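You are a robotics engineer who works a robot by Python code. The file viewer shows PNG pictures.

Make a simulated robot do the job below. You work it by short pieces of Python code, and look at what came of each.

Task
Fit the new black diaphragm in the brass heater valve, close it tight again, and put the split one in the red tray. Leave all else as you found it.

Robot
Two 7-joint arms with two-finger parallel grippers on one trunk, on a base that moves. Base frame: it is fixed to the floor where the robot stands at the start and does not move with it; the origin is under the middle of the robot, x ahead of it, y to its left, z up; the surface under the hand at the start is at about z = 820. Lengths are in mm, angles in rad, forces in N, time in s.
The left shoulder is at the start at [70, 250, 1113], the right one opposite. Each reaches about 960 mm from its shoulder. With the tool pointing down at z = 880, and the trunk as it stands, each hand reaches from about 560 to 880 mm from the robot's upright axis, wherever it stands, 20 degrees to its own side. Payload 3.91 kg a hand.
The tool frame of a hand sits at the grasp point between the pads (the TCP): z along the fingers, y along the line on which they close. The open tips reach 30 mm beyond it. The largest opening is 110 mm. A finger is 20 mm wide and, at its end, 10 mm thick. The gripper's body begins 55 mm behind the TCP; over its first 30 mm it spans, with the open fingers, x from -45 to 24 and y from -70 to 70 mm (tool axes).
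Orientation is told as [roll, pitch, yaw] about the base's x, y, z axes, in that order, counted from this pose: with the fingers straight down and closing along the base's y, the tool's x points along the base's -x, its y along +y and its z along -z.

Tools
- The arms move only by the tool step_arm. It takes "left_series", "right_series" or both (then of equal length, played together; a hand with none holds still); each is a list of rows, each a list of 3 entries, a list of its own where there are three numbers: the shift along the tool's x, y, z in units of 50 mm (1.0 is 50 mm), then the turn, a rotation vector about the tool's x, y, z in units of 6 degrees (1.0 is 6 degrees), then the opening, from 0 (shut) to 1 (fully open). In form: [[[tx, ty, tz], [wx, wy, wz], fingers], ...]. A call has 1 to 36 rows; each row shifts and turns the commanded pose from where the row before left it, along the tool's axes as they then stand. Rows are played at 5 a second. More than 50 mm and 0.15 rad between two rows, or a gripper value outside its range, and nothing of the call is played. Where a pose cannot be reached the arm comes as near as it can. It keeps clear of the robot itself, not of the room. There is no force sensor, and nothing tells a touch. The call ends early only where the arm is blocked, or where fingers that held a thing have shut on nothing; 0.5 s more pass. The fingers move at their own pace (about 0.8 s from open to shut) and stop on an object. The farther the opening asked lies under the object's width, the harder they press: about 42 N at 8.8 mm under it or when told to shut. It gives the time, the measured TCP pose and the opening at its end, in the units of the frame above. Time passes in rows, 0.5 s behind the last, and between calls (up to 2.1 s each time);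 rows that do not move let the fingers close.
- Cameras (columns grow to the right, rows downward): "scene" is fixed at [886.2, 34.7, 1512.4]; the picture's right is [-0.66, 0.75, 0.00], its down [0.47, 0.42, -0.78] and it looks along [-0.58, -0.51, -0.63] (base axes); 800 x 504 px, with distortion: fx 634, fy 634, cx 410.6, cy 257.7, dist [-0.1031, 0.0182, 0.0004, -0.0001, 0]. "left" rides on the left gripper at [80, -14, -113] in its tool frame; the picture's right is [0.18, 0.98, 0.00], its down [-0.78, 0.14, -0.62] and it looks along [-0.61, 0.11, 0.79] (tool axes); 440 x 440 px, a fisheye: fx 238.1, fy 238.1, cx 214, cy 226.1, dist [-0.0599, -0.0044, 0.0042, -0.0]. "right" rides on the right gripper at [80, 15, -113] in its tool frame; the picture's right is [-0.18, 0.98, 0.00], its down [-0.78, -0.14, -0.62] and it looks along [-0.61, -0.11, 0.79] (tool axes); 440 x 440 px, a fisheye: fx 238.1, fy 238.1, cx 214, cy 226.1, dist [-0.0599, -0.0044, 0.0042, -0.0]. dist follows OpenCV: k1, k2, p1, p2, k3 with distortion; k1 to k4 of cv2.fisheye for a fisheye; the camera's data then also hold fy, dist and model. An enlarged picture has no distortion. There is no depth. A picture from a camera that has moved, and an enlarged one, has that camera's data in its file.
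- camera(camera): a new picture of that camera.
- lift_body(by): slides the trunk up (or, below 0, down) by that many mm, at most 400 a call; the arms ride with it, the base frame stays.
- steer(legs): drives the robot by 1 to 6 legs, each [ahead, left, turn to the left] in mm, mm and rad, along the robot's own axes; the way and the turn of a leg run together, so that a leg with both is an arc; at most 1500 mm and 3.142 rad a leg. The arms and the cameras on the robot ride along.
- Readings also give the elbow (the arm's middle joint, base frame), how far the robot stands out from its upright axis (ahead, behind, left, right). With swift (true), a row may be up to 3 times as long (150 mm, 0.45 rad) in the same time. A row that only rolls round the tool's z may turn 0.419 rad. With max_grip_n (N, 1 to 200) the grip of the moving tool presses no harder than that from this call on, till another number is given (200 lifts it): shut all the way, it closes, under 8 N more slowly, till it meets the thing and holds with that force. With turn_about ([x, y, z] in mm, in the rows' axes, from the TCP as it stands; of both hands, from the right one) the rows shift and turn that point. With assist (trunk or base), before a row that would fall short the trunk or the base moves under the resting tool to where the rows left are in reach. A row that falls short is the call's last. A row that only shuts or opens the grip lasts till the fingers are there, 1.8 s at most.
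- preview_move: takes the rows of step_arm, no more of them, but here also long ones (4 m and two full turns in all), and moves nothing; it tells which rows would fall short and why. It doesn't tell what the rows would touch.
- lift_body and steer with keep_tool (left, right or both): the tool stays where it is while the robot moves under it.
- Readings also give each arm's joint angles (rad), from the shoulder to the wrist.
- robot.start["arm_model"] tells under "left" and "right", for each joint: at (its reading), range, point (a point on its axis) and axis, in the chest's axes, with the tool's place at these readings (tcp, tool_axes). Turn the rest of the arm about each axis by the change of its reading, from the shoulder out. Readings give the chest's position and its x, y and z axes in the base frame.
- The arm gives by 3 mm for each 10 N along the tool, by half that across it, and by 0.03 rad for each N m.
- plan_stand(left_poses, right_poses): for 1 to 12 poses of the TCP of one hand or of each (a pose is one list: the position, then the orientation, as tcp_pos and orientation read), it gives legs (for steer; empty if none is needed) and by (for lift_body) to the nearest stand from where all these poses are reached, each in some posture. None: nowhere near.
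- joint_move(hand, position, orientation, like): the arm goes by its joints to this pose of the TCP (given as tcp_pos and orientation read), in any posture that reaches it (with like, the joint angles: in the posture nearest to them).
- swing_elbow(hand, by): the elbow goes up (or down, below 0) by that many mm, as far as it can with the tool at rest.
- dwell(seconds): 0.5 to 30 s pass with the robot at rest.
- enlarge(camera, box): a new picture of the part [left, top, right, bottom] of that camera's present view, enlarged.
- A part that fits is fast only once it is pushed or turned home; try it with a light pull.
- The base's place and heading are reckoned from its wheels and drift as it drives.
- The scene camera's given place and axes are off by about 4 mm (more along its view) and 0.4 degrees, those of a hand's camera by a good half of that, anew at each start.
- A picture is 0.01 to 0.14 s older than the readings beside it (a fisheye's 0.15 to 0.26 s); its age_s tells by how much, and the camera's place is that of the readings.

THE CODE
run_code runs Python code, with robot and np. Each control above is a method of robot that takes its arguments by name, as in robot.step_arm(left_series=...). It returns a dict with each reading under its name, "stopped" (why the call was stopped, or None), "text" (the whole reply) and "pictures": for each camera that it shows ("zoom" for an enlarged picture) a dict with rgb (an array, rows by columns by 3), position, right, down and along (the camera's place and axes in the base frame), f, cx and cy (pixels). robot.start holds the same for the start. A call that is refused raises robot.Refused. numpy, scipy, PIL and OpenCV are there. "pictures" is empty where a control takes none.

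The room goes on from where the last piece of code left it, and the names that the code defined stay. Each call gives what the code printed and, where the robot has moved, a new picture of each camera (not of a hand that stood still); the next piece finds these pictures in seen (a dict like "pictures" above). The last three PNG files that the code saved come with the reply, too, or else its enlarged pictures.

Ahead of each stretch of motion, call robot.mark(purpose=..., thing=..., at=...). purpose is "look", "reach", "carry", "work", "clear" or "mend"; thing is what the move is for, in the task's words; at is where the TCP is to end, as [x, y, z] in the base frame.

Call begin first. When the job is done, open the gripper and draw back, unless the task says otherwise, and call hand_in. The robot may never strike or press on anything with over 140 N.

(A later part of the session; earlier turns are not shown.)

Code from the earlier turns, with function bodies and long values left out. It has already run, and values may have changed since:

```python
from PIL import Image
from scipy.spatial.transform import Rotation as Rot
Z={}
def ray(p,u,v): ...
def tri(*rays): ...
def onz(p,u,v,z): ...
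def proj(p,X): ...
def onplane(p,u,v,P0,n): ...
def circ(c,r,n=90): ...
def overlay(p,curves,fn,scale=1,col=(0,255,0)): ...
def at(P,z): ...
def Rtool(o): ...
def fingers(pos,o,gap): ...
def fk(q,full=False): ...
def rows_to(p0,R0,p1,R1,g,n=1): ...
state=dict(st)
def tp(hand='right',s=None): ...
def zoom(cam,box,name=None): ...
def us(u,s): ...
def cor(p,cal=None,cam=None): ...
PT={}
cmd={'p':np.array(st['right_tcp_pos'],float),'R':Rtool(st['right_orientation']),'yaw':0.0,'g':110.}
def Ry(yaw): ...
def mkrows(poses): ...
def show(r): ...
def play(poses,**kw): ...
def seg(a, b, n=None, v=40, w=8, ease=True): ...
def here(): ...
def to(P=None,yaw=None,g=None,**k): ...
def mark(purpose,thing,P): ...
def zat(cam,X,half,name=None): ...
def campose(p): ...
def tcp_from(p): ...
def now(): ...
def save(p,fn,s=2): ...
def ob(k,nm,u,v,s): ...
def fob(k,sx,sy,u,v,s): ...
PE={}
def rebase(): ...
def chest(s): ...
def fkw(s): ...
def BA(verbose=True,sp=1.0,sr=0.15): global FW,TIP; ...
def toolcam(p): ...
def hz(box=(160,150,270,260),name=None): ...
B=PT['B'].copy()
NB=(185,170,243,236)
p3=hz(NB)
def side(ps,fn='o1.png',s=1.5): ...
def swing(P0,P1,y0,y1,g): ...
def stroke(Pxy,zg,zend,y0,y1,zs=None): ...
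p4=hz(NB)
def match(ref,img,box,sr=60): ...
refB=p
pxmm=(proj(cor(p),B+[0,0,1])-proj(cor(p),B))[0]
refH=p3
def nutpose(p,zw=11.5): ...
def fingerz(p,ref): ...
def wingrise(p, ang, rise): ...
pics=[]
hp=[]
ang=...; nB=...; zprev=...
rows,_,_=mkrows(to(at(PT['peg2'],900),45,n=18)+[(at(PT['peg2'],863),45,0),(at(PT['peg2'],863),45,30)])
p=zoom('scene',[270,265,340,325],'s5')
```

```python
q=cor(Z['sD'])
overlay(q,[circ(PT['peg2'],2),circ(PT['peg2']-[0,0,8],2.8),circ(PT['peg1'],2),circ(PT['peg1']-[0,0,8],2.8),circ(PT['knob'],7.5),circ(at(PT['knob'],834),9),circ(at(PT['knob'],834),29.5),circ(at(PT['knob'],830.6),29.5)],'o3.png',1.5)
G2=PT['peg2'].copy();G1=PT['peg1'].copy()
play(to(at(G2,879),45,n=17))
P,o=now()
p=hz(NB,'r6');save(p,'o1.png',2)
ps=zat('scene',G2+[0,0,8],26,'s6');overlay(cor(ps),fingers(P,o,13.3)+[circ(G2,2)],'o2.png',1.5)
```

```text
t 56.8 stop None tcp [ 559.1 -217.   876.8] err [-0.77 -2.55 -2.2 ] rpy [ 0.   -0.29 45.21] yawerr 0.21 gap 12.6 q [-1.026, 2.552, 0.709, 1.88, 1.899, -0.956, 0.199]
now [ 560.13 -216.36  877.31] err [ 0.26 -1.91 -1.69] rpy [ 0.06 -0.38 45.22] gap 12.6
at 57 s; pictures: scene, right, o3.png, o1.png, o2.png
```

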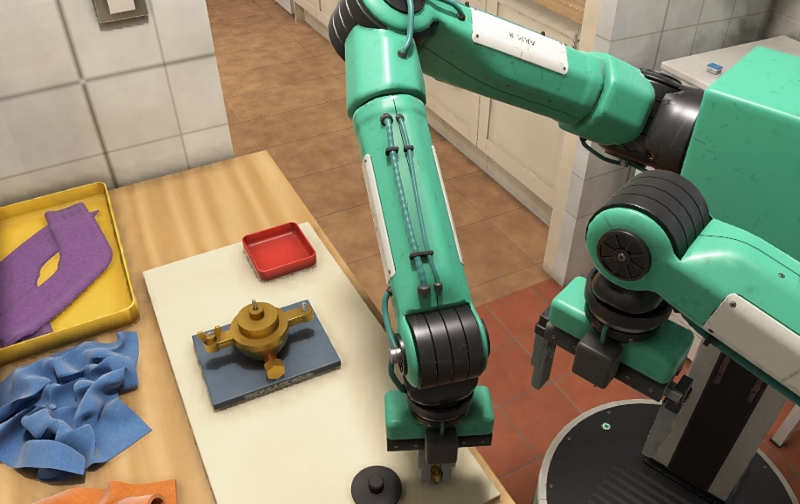

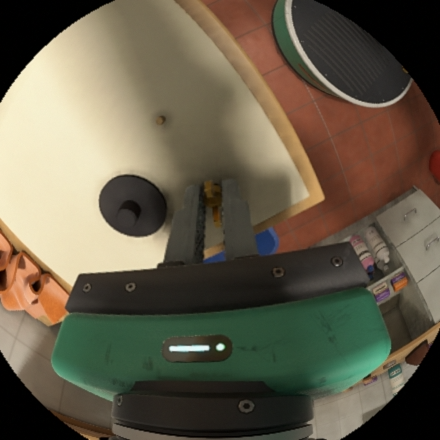

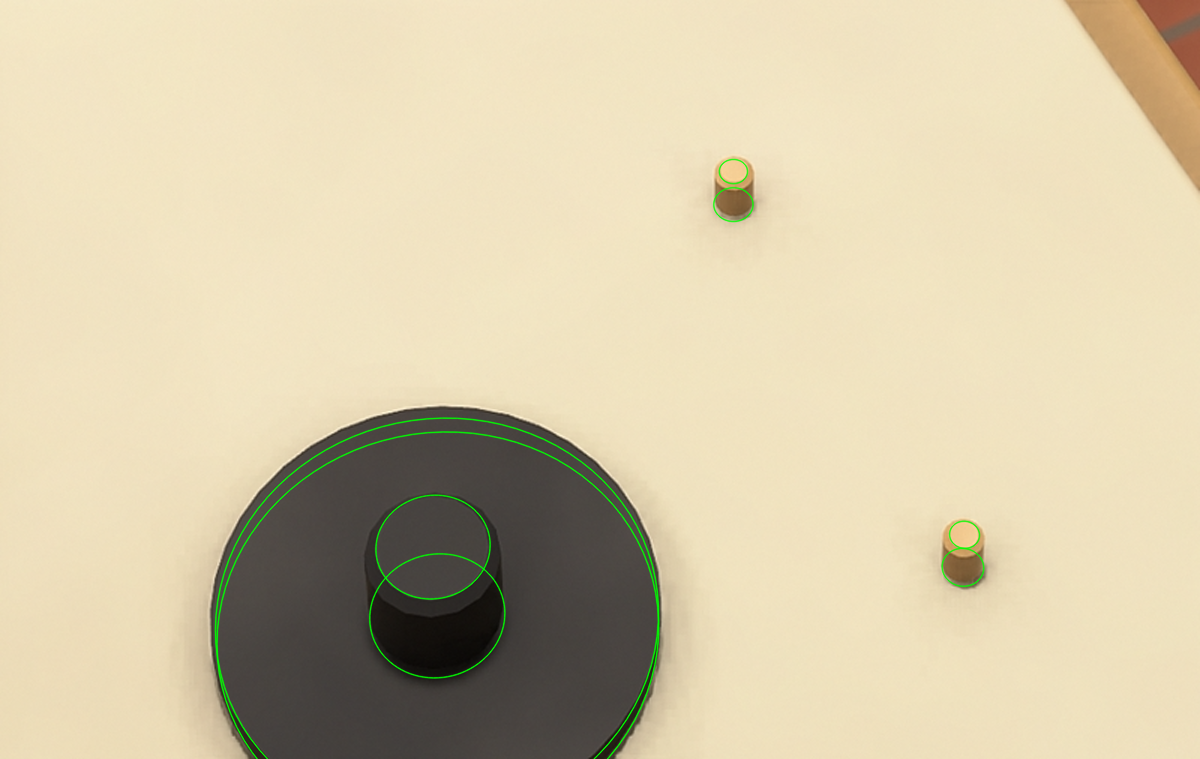

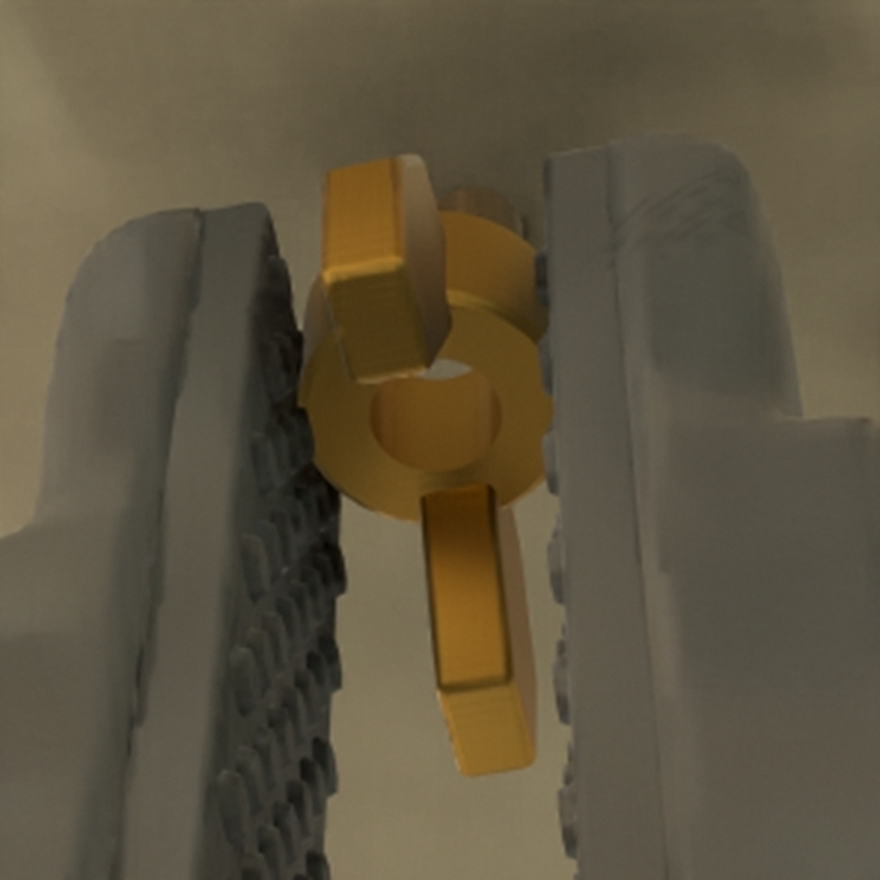

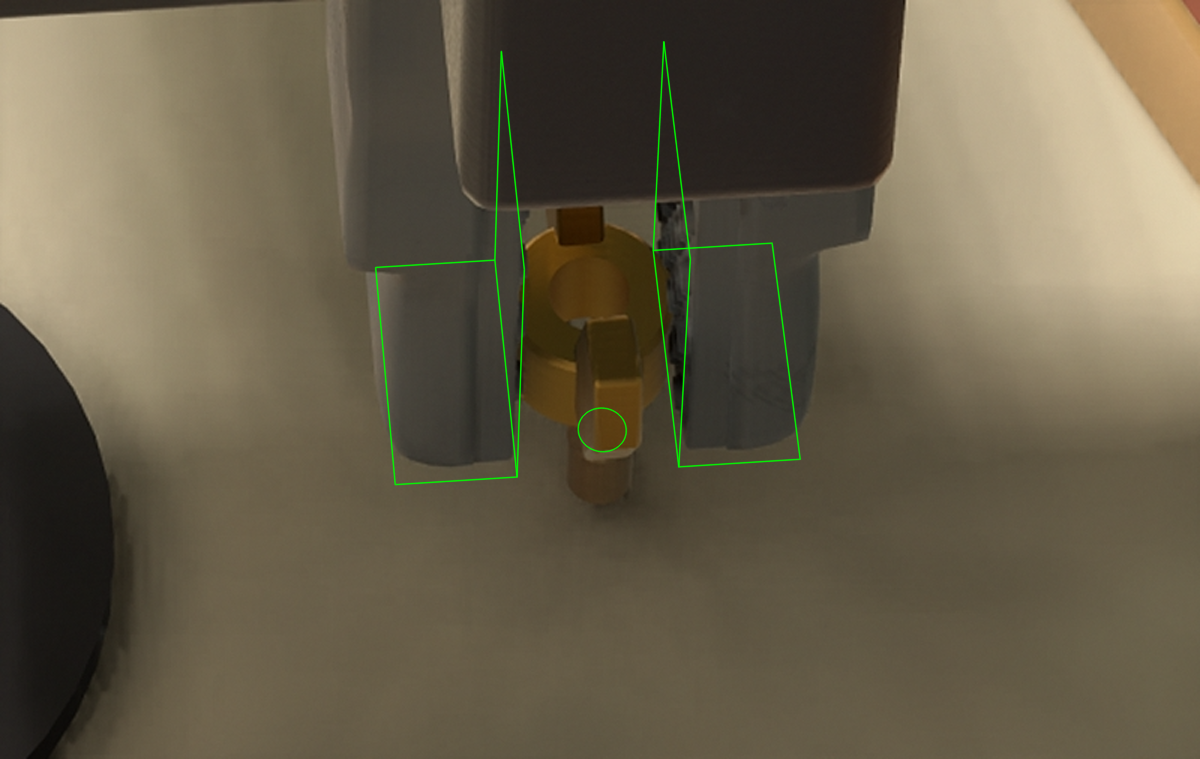

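```python
side([zat('right',PT['peg1'],28,'r6p'),zat('right',PT['knob']-[0,0,10],40,'r6k')])
```

```text
at 57 s; pictures: o1.png
```

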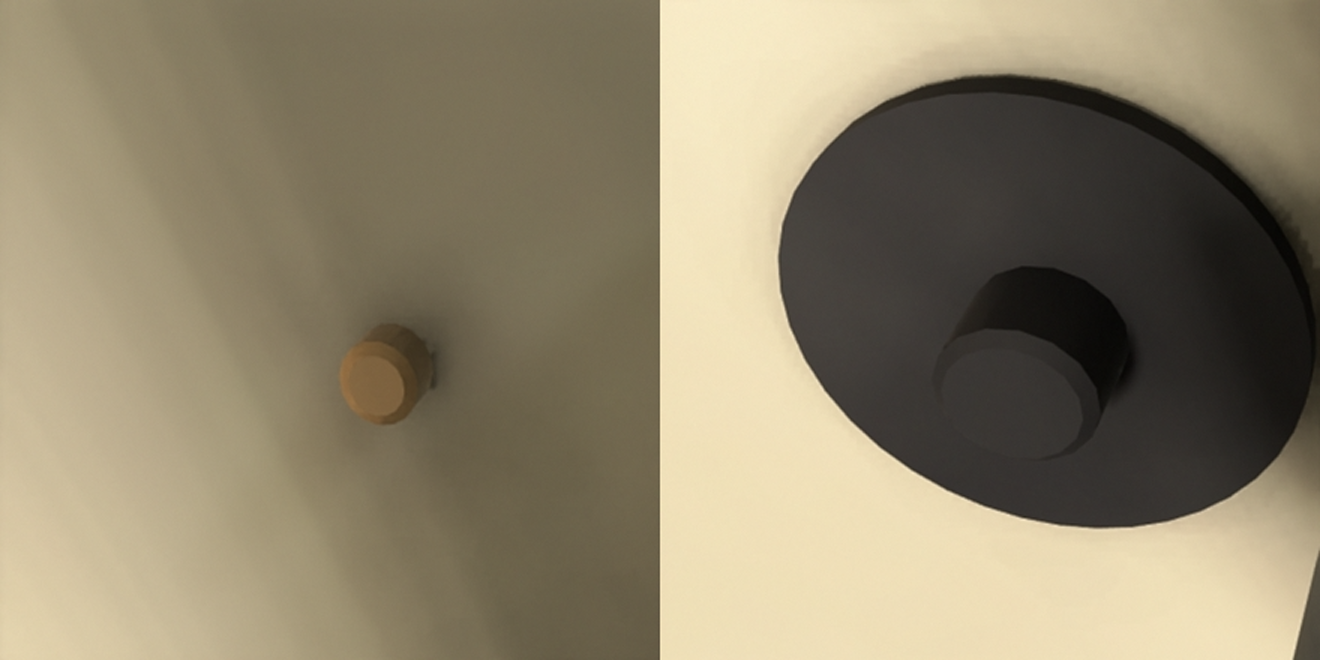

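```python
ob('r6p','peg1',376,385,1.5);ob('r6k','knob',1011-660,403,1.5)
fob('s6',-1,-1,518,459,1.5);fob('s6',-1,1,684,448,1.5)
ob('r6','nut6',436,413,2);ob('s6','nut6',590,293,1.5)
BA()
def truepose(k):
    s=Z[k]['st'];t=s['time']
    Pt=s['right_tcp_pos']+PE[t][:3];Rt=Rot.from_rotvec(np.radians(PE[t][3:6])).as_matrix()@Rtool(s['right_orientation'])
    print('true',Pt,np.degrees(Rot.from_matrix(Rt@np.diag([-1.,1,-1])).as_euler('xyz')),'minus cmd',Pt-cmd['p']);return Pt,Rt
Pt,Rt=truepose('r6');print('nut in tool',Rt.T@(PT['nut6']-Pt),'nut-peg',PT['nut6']-PT['peg2'])
def posed(p,Pt,Rt):
    q=toolcam(p);q['position']=Pt+Rt@q['position']
    for a in('right','down','along'):q[a]=Rt@q[a]
    return q
cs=[circ(PT['peg2']-[0,0,7.5],2.8),circ(PT['nut6'],3.4),circ(PT['nut6']-[0,0,9],7)]
overlay(posed(Z['r6'],Pt,Rt),cs,'o1.png',2);overlay(cor(Z['s6']),cs,'o2.png',1.5)
```

```text
A [ 625.82 -551.45  905.76] [0.55 0.57 0.54]
B [ 504.38 -501.15  905.81] [0.46 0.47 0.52]
boss [ 565.2  -526.18  923.04] [0.49 0.5  0.54]
k1 [ 509.51 -429.3   846.14] [0.6  0.58 0.8 ]
k4 [ 457.35 -555.64  845.93] [0.63 0.79 0.84]
knob [ 613.45 -261.07  850.88] [0.57 0.53 0.61]
nut6 [ 559.27 -216.96  855.25] [0.57 0.57 0.66]
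peg1 [ 537.85 -274.95  838.76] [0.51 0.5  0.6 ]
peg2 [ 560.09 -214.21  838.82] [0.56 0.57 0.61]
pin [ 565.13 -526.24  939.6 ] [0.49 0.51 0.54]
pose 0.0 [ 0.03  0.91 -1.34 -0.15 -0.04  0.13  1.04]
pose 2.6 [-0.46  0.24 -0.93 -0.09 -0.19  0.04  0.83]
pose 4.1 [ 1.18  1.53  1.62  0.02  0.19 -0.07  0.64]
pose 8.2 [ 0.2  -0.55 -0.98 -0.14  0.04 -0.22  0.  ]
pose 56.8 [-0.69 -0.64  0.69 -0.08 -0.    0.06  0.7 ]
{'scene': array([-2.92,  0.43,  4.45, -0.28,  0.03, -0.06]), 'right': array([ 0.21, -2.35,  0.94,  0.05, -0.08, -0.1 ]), 'left': array([-0.36,  0.77, -4.21,  0.08, -0.02, -0.1 ])} tip [29.99  9.86] [0.2  0.07] cost 49.52727545014368
('r2D', 'knob', array([0.3 , 0.08]))
('r3c1', 'k1', array([-0.33,  0.14]))
('s3c1', 'k1', array([0.3 , 0.37]))
('r3c4', 'k4', array([0.14, 0.48]))
('s2', 'k4', array([ 0.45, -0.32]))
('sFl', (-1, -1), array([0.78, 1.1 ]))
('sFl', (1, -1), array([0.67, 1.01]))
('rF1', (-1, -1), array([0.17, 0.34]))
('s6', (-1, 1), array([-0.42, -0.05]))
true [ 559.44 -217.    878.  ] [ 0.   -0.32 45.28] minus cmd [-0.44 -2.55 -1.  ]
nut in tool [ 0.22  0.14 22.75] nut-peg [-0.82 -2.76 16.43]
at 57 s; pictures: o1.png, o2.png
```

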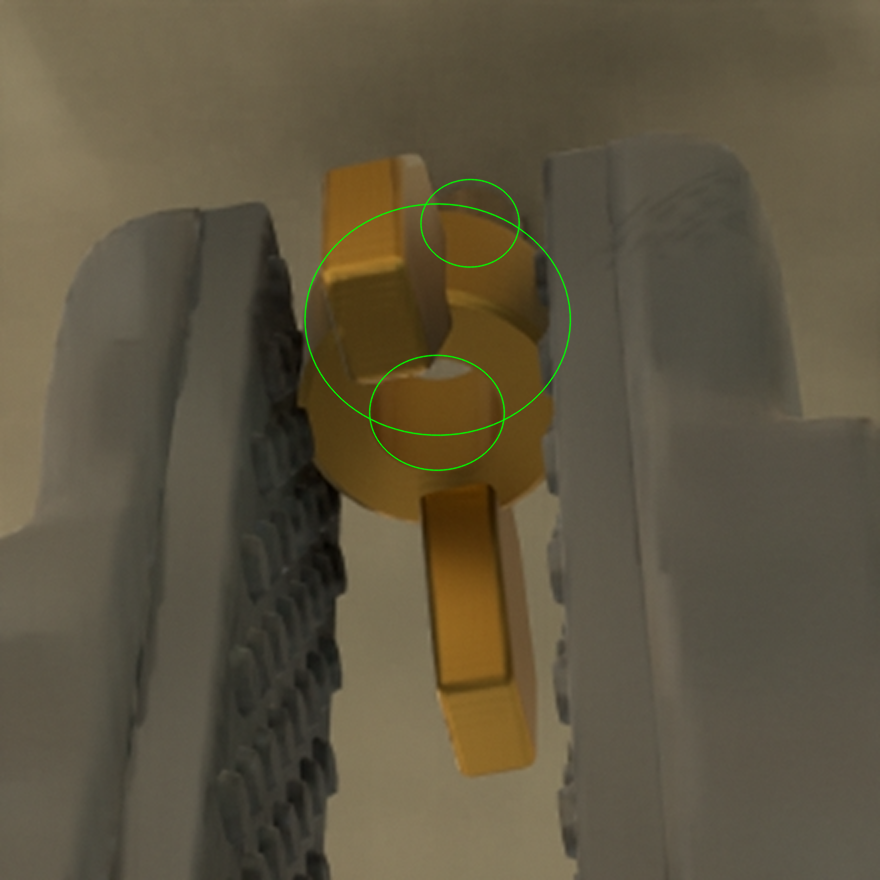

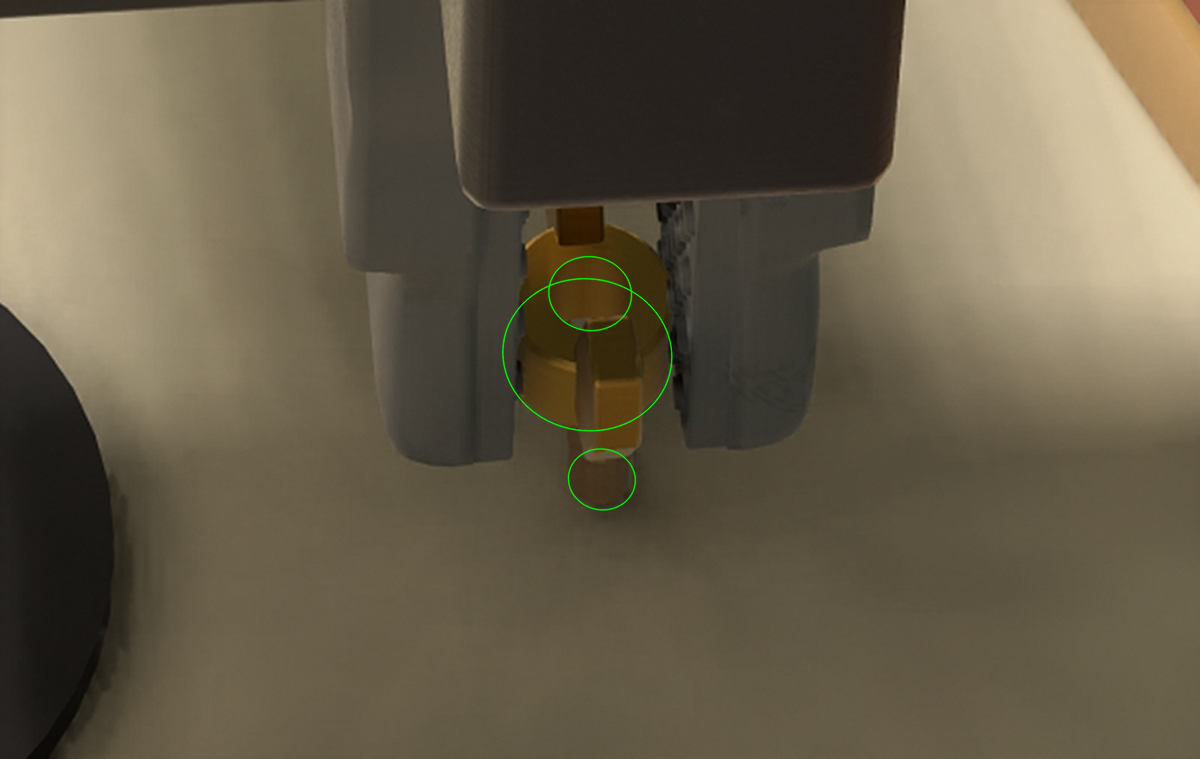

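```python
def jac(p,X):return np.stack([(proj(p,X+d*.5)-proj(p,X-d*.5))[0] for d in np.eye(3)],1)
def rez(k,name=None):
    return zoom(Z[k]['cam'],Z[k]['box'],name)
_zoom=zoom
def zoom(cam,box,name=None):
    p=_zoom(cam,box,name);p['box']=box;return p
zat('scene',G2+[0,0,8],26,'t_s');zat('right',PT['peg1'],28,'t_r')
qr=posed(Z['t_r'],Pt,Rt);u,v=proj(qr,PT['peg1'])[0].astype(int)
TR=dict(s='t_s',r='t_r',bs=(340,145,460,270),br=(u-40,v-45,u+45,v+35),Js=jac(cor(Z['t_s']),PT['nut6']),Jr=-jac(qr,PT['peg1']))
def track():
    ps,pr=rez(TR['s']),rez(TR['r'])
    d1,q1=match(Z[TR['s']]['rgb'],ps['rgb'],TR['bs'],150);d2,q2=match(Z[TR['r']]['rgb'],pr['rgb'],TR['br'],150)
    J=np.vstack([TR['Js'],TR['Jr']]);d=np.r_[d1,d2];x=np.linalg.lstsq(J,d,rcond=None)[0];print('moved',x,'q',round(q1,2),round(q2,2),'res px',J@x-d);return x,ps,pr
c0=cmd['p'].copy()
play([(c0+[.82,2.76,-3],45,0),(c0+[.82,2.76,-5.4],45,0)])
x,ps,pr=track();print('nut-peg',PT['nut6']+x-PT['peg2']);save(ps,'o1.png',1.5);save(hz(NB),'o2.png',2)
```

```text
t 57.5 stop None tcp [ 560.8 -214.5  871.4] err [ 0.11 -2.81 -2.2 ] rpy [ 0.   -0.17 45.21] yawerr 0.21 gap 12.6 q [-1.047, 2.553, 0.723, 1.873, 1.883, -0.96, 0.209]
moved [ 1.83  3.19 -4.46] q 0.92 0.99 res px [0.29 0.11 0.26 0.02]
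nut-peg [ 1.02  0.43 11.97]
at 58 s; pictures: scene, right, o1.png, o2.png
```

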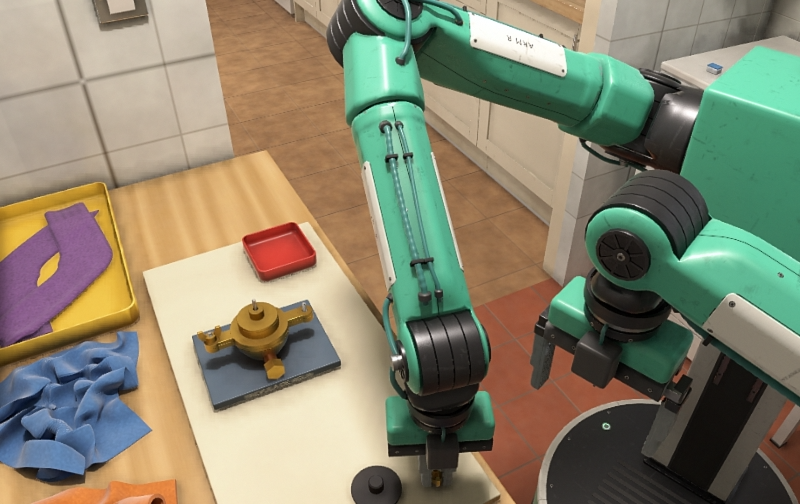

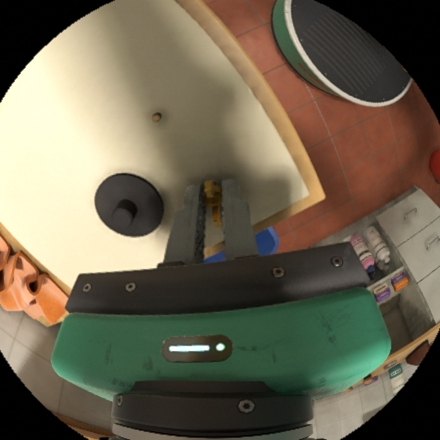

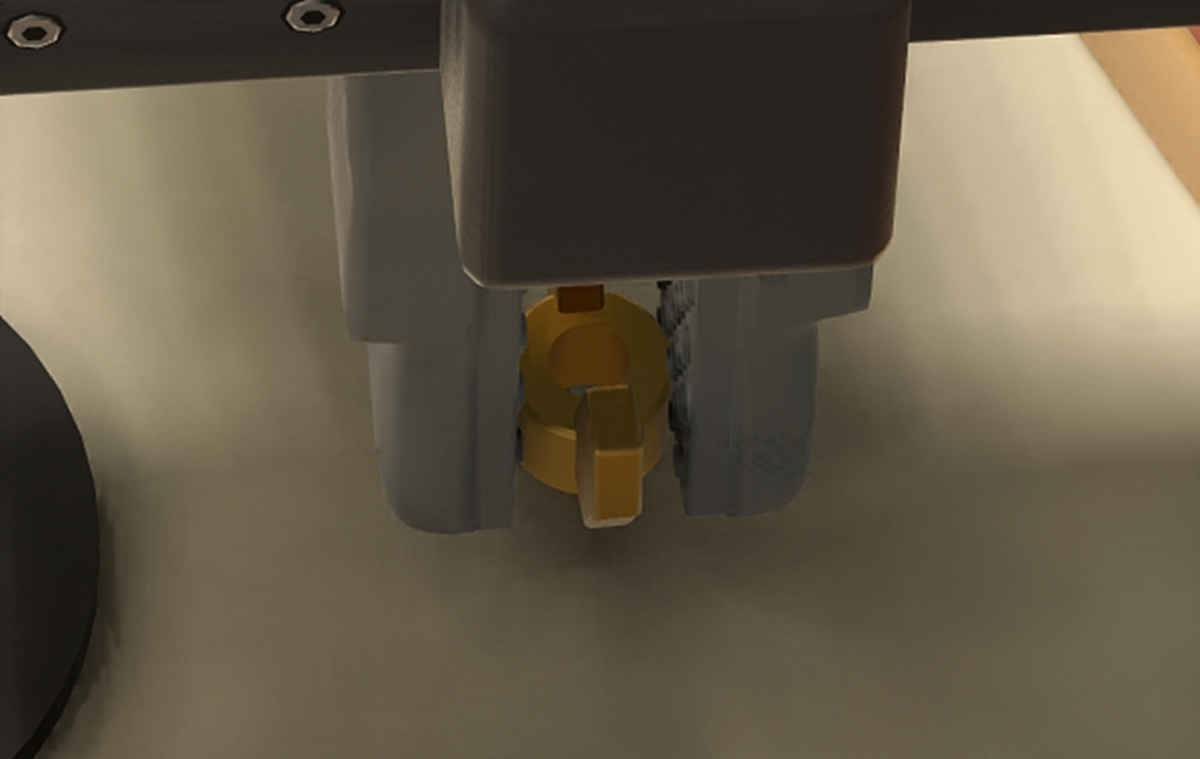

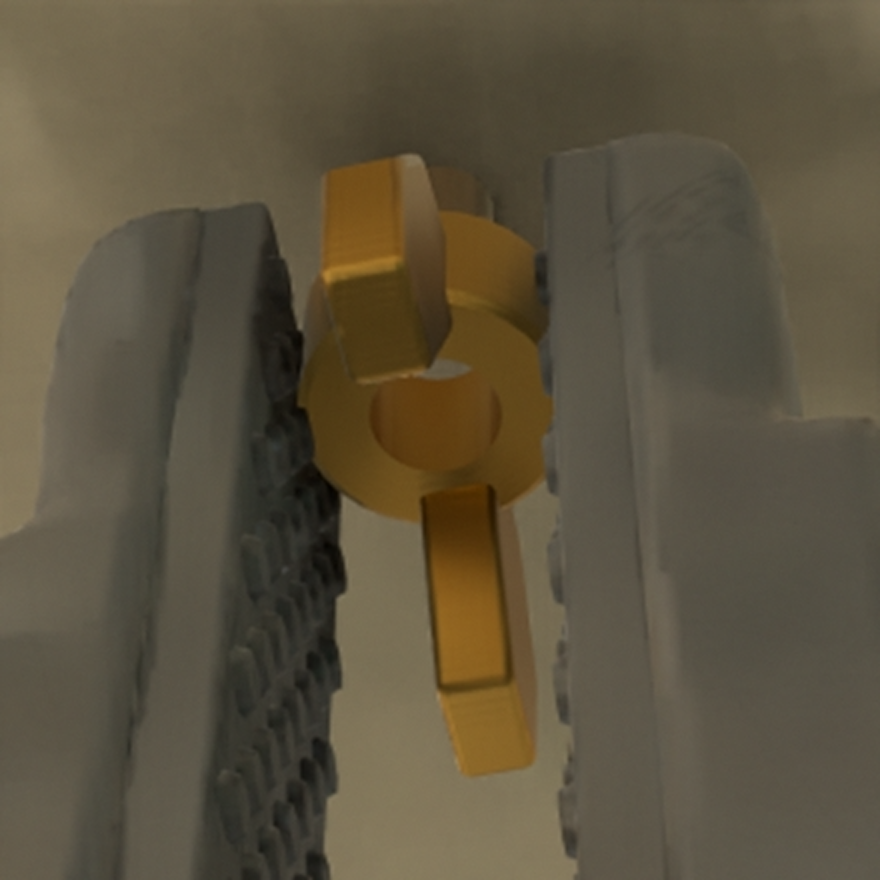

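```python
c0=cmd['p'].copy()
play([(c0+[-.8,-.3,-z],45,0) for z in(1.5,3.5,6,8,9.7)])
x,ps,pr=track();print('nut-peg',PT['nut6']+x-PT['peg2']);save(ps,'o1.png',1);save(hz(NB),'o2.png',1.5)
```

```text
t 58.7 stop None tcp [ 561.4 -213.3  864.2] err [ 1.51 -1.31  0.3 ] rpy [ 0.   -0.17 45.21] yawerr 0.21 gap 12.6 q [-1.061, 2.559, 0.716, 1.869, 1.871, -0.944, 0.218]
moved [  1.06   2.98 -13.67] q 0.58 0.96 res px [2.81 1.08 2.55 0.23]
nut-peg [0.24 0.23 2.76]
at 59 s; pictures: scene, right, o1.png, o2.png
```

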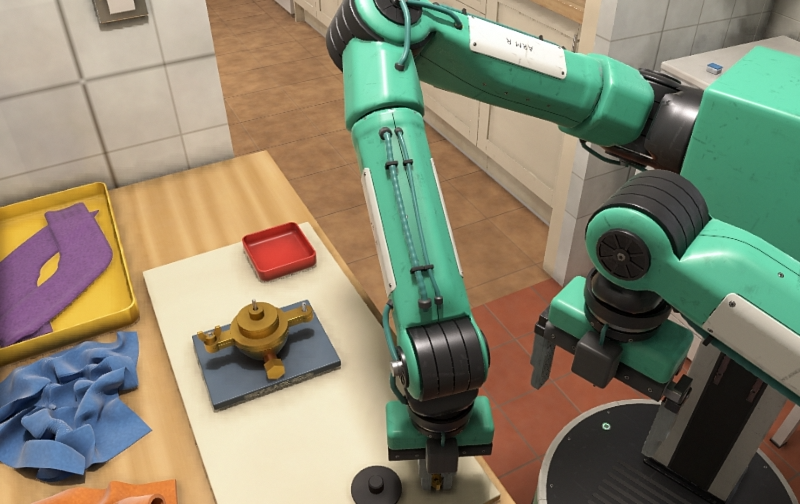

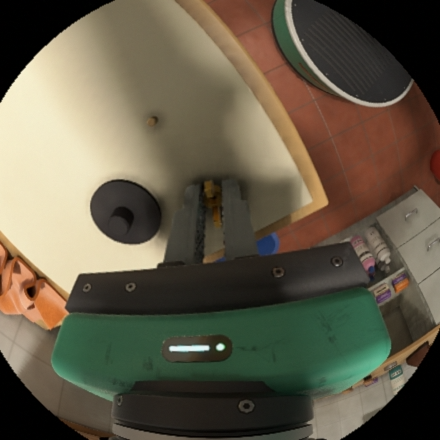

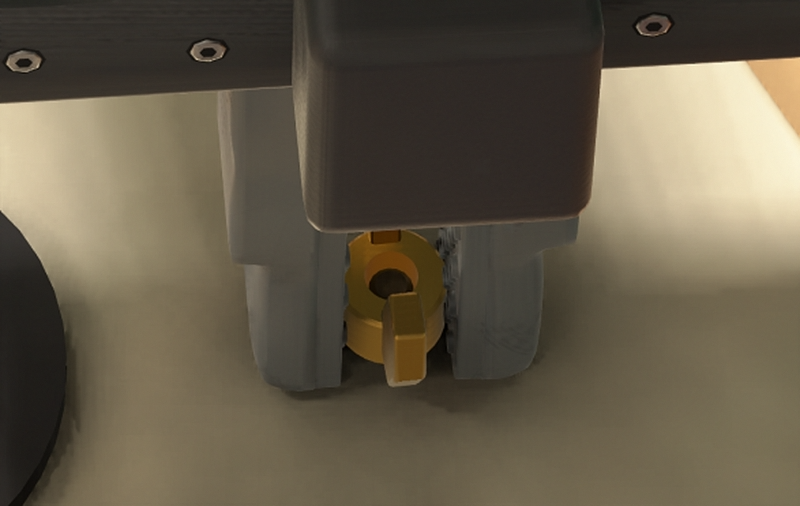

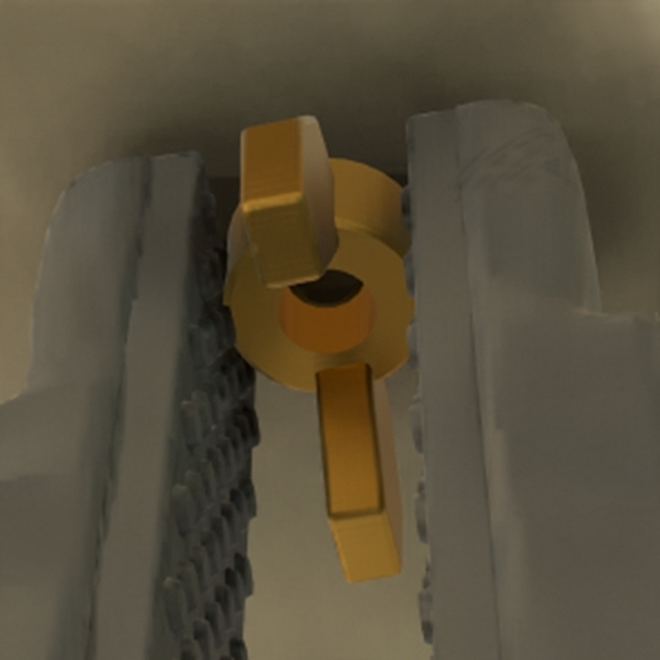

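```python
cPeg2=cmd['p'].copy()
def flow(pts,yaw=None,g=None,vmax=38,acc=11,rad=25,ys=(0.08,0.88),gs=0.0,vend=2):
    # rounded polyline from here through pts; yaw changes between the fractions ys of the time
    h=here();yaw=h[1] if yaw is None else yaw;g=h[2] if g is None else g
    W=[h[0]]+[np.array(a,float) for a in pts];D=[W[0]]
    for i in range(1,len(W)-1):
        a,b,c=W[i-1],W[i],W[i+1];la,lc=np.linalg.norm(a-b),np.linalg.norm(c-b)
        p0=b+(a-b)/la*min(rad,la/2);p2=b+(c-b)/lc*min(rad,lc/2)
        D+=[(1-t)**2*p0+2*t*(1-t)*b+t*t*p2 for t in np.linspace(0,1,15)]
    D=np.array(D+[W[-1]]);s=np.r_[0,np.cumsum(np.linalg.norm(np.diff(D,axis=0),axis=1))];L=s[-1]
    ss=np.linspace(0,L,2000);v=np.minimum(vmax,np.minimum(np.sqrt(4+2*acc*ss),np.sqrt(vend**2+1.2*acc*(L-ss))))
    tt=np.r_[0,np.cumsum(np.diff(ss)/v[1:])];n=int(np.ceil(max(tt[-1],abs(yaw-h[1])/8.2/(ys[1]-ys[0]))))
    out=[]
    for i in range(1,n+1):
        si=np.interp(i/n*tt[-1],tt,ss);f=np.clip((i/n-ys[0])/(ys[1]-ys[0]),0,1)
        out.append((np.array([np.interp(si,s,D[:,k]) for k in range(3)]),h[1]+(yaw-h[1])*f,g if i/n>=gs else h[2]))
    return out
A=PT['A'].copy();cA=A+[0.3,0.3,0]
mark('clear','near wing nut',cPeg2)
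play([(cPeg2,45,30)])
mark('reach','far wing nut',at(A,925))
play(flow([at(cPeg2,915),at(cA,985),at(cA,930)],yaw=-22,ys=(0.2,0.8)))
P,o=now()
p=hz(NB,'r7');save(p,'o1.png',2)
ps=zat('scene',A+[0,0,5],26,'s7');overlay(cor(ps),fingers(P,o,31.2)+[circ(A,2)],'o2.png',1.5)
save(rez('t_s','sPeg2'),'o3.png',1)
```

```text
t 59.3 stop None tcp [ 560.2 -214.   861.8] err [ 0.31 -2.01 -2.1 ] rpy [-0.29  0.   45.21] yawerr 0.21 gap 29.8 q [-1.063, 2.564, 0.714, 1.868, 1.871, -0.948, 0.22]
t 62.9 stop None tcp [ 624.8 -551.8  928.9] err [-1.32 -0.65 -1.1 ] rpy [  0.    -0.06 -21.94] yawerr 0.06 gap 29.8 q [-0.911, 2.194, 0.508, 1.349, 2.068, -1.199, 0.49]
now [ 624.3  -550.99  930.14] err [-1.82  0.16  0.14] rpy [  0.15  -0.12 -21.99] gap 29.8
at 63 s; pictures: scene, right, o1.png, o2.png, o3.png
```

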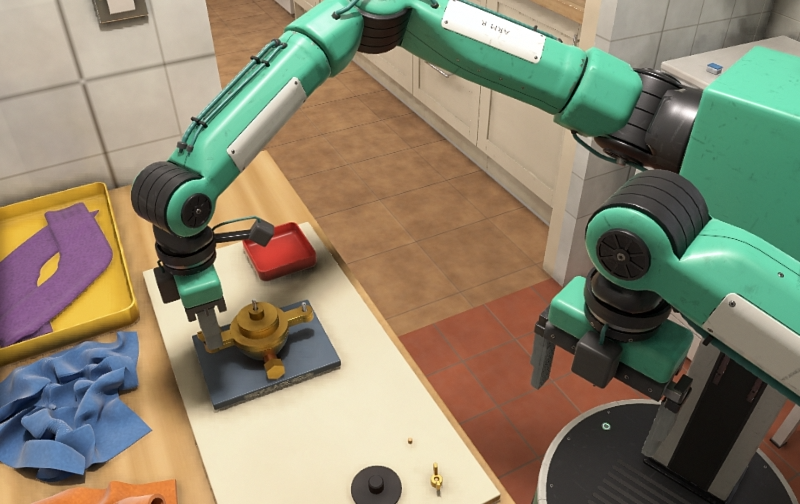

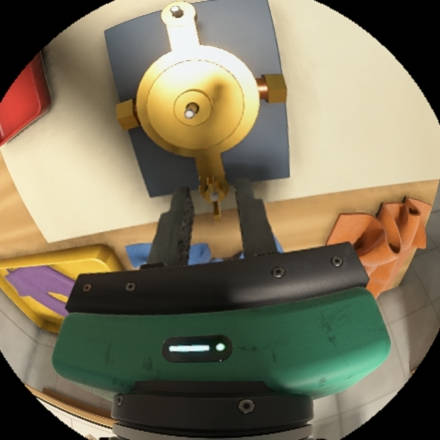

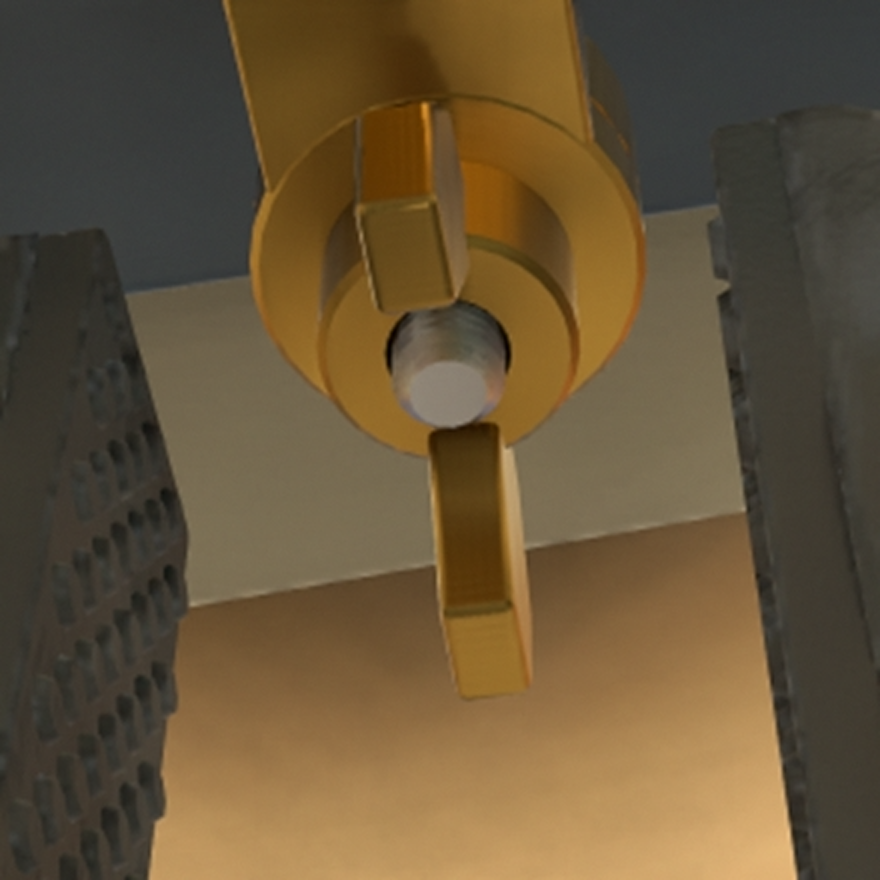

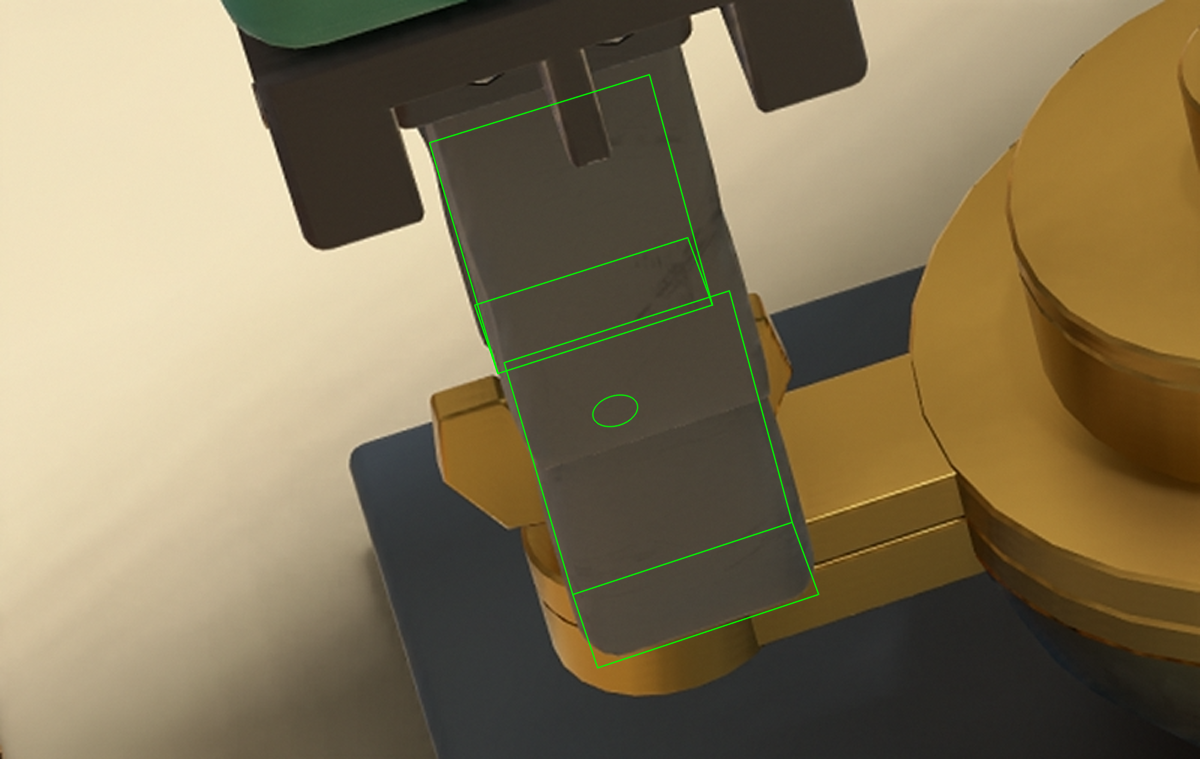

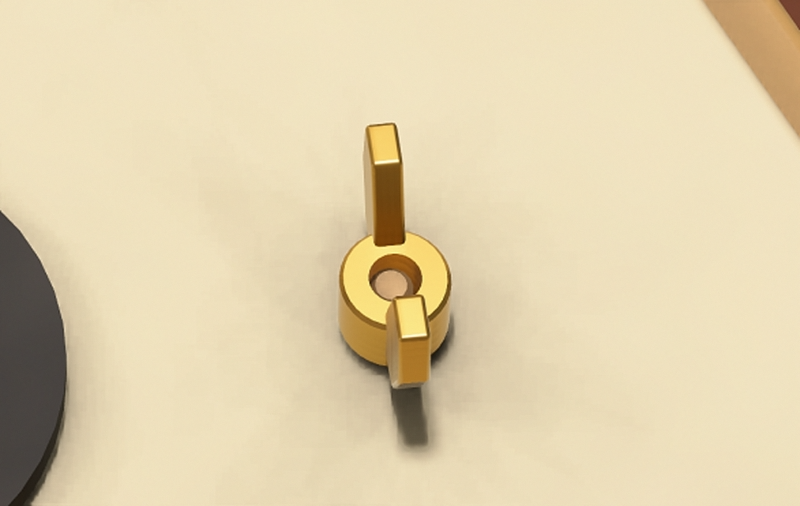

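```python
side([zat('right',PT['B'],22,'r7B'),zat('right',PT['pin'],30,'r7pin')])
```

```text
at 63 s; pictures: o1.png
```

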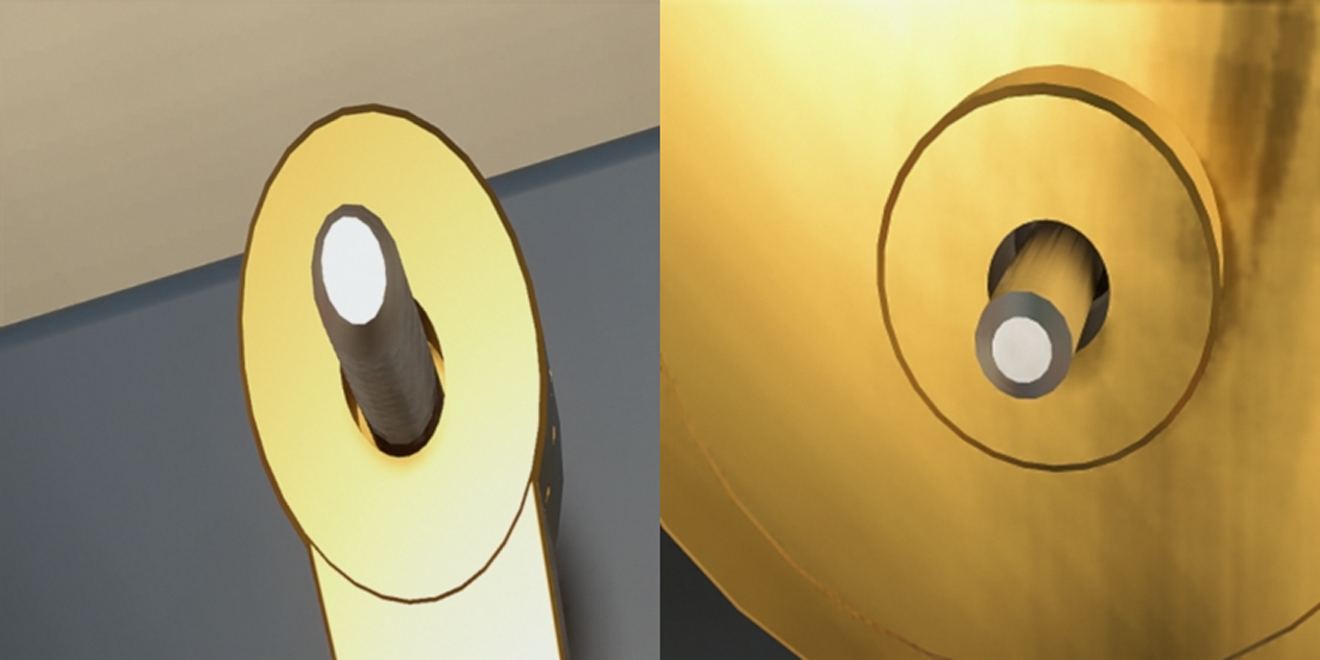

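```python
ob('r7B','B',354,270,1.5);ob('r7pin','pin',1022-660,350,1.5);ob('r7pin','boss',1049-660,287,1.5);ob('r7','A',449,394,2)
BA(False);Pt,Rt=truepose('r7');print('stud in tool',Rt.T@(PT['A']-Pt),PT['A']-Pt)
```

```text
A [ 625.84 -551.39  905.26] [0.49 0.5  0.5 ]
B [ 504.39 -501.15  905.32] [0.42 0.42 0.49]
boss [ 565.13 -526.15  922.59] [0.43 0.44 0.51]
k1 [ 509.46 -429.24  845.68] [0.58 0.56 0.78]
k4 [ 457.3  -555.66  845.46] [0.6  0.75 0.82]
knob [ 613.38 -260.99  850.48] [0.53 0.51 0.59]
nut6 [ 559.19 -216.87  854.91] [0.54 0.55 0.65]
peg1 [ 537.76 -274.87  838.4 ] [0.48 0.49 0.58]
peg2 [ 560.   -214.12  838.46] [0.53 0.55 0.6 ]
pin [ 565.12 -526.22  939.16] [0.43 0.45 0.51]
pose 0.0 [ 0.12  0.91 -1.72 -0.15 -0.06  0.15  1.07]
pose 2.6 [-0.45  0.25 -1.35 -0.08 -0.19  0.04  0.84]
pose 4.1 [ 1.16  1.55  1.2   0.03  0.18 -0.06  0.66]
pose 8.2 [ 0.16 -0.53 -1.53 -0.11  0.06 -0.2   0.  ]
pose 56.8 [-0.78 -0.54  0.34 -0.07  0.01  0.05  0.71]
pose 62.9 [-0.   -0.27  2.27  0.02  0.1  -0.03  0.  ]
{'scene': array([-2.88,  0.62,  4.63, -0.29,  0.03, -0.08]), 'right': array([ 0.27, -2.19,  0.88,  0.1 , -0.1 , -0.11]), 'left': array([-0.31,  0.6 , -4.02,  0.09, -0.01, -0.09])} tip [29.99  9.86] [0.2  0.06] cost 53.96824857606888
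true [ 624.29 -551.27  932.41] [  0.13  -0.03 -22.03] minus cmd [-1.83 -0.12  2.41]
stud in tool [-1.47  0.41 27.14] [  1.55  -0.12 -27.14]
at 63 s; pictures: none, as the robot has not moved
```

```python
p=rez('r7');print(p['age_s'],match(Z['r7']['rgb'],p['rgb'],(150,100,300,240)))
ps=rez('s7');print(ps['age_s'],match(Z['s7']['rgb'],ps['rgb'],(160,10,590,170)))
def settle(t=0.5):
    r=robot.dwell(seconds=t);state.update({a:b for a,b in r.items() if a!='pictures'});show(r);return now()
settle()
p=rez('r7');print(p['age_s'],match(Z['r7']['rgb'],p['rgb'],(150,100,300,240)))
ps=rez('s7');print(ps['age_s'],match(Z['s7']['rgb'],ps['rgb'],(160,10,590,170)))
```

```text
0.248 (array([-0.  ,  0.01], dtype=float32), 0.9990115165710449)
0.087 (array([0.  , 0.01], dtype=float32), 0.9998483061790466)
t 63.4 stop None tcp [ 624.7 -551.8  928.9] err [-1.42 -0.65 -1.1 ] rpy [  0.    -0.06 -21.94] yawerr 0.06 gap 29.8 q [-0.911, 2.194, 0.508, 1.351, 2.068, -1.197, 0.489]
now [ 624.25 -550.96  930.16] err [-1.87  0.19  0.16] rpy [  0.16  -0.14 -21.97] gap 29.8
0.224 (array([-3.23, 20.76], dtype=float32), 0.9614654779434204)
0.063 (array([0.67, 0.72], dtype=float32), 0.9950248003005981)
at 63 s; pictures: scene, 144_zoom.png, 147_zoom.png, 148_zoom.png
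```

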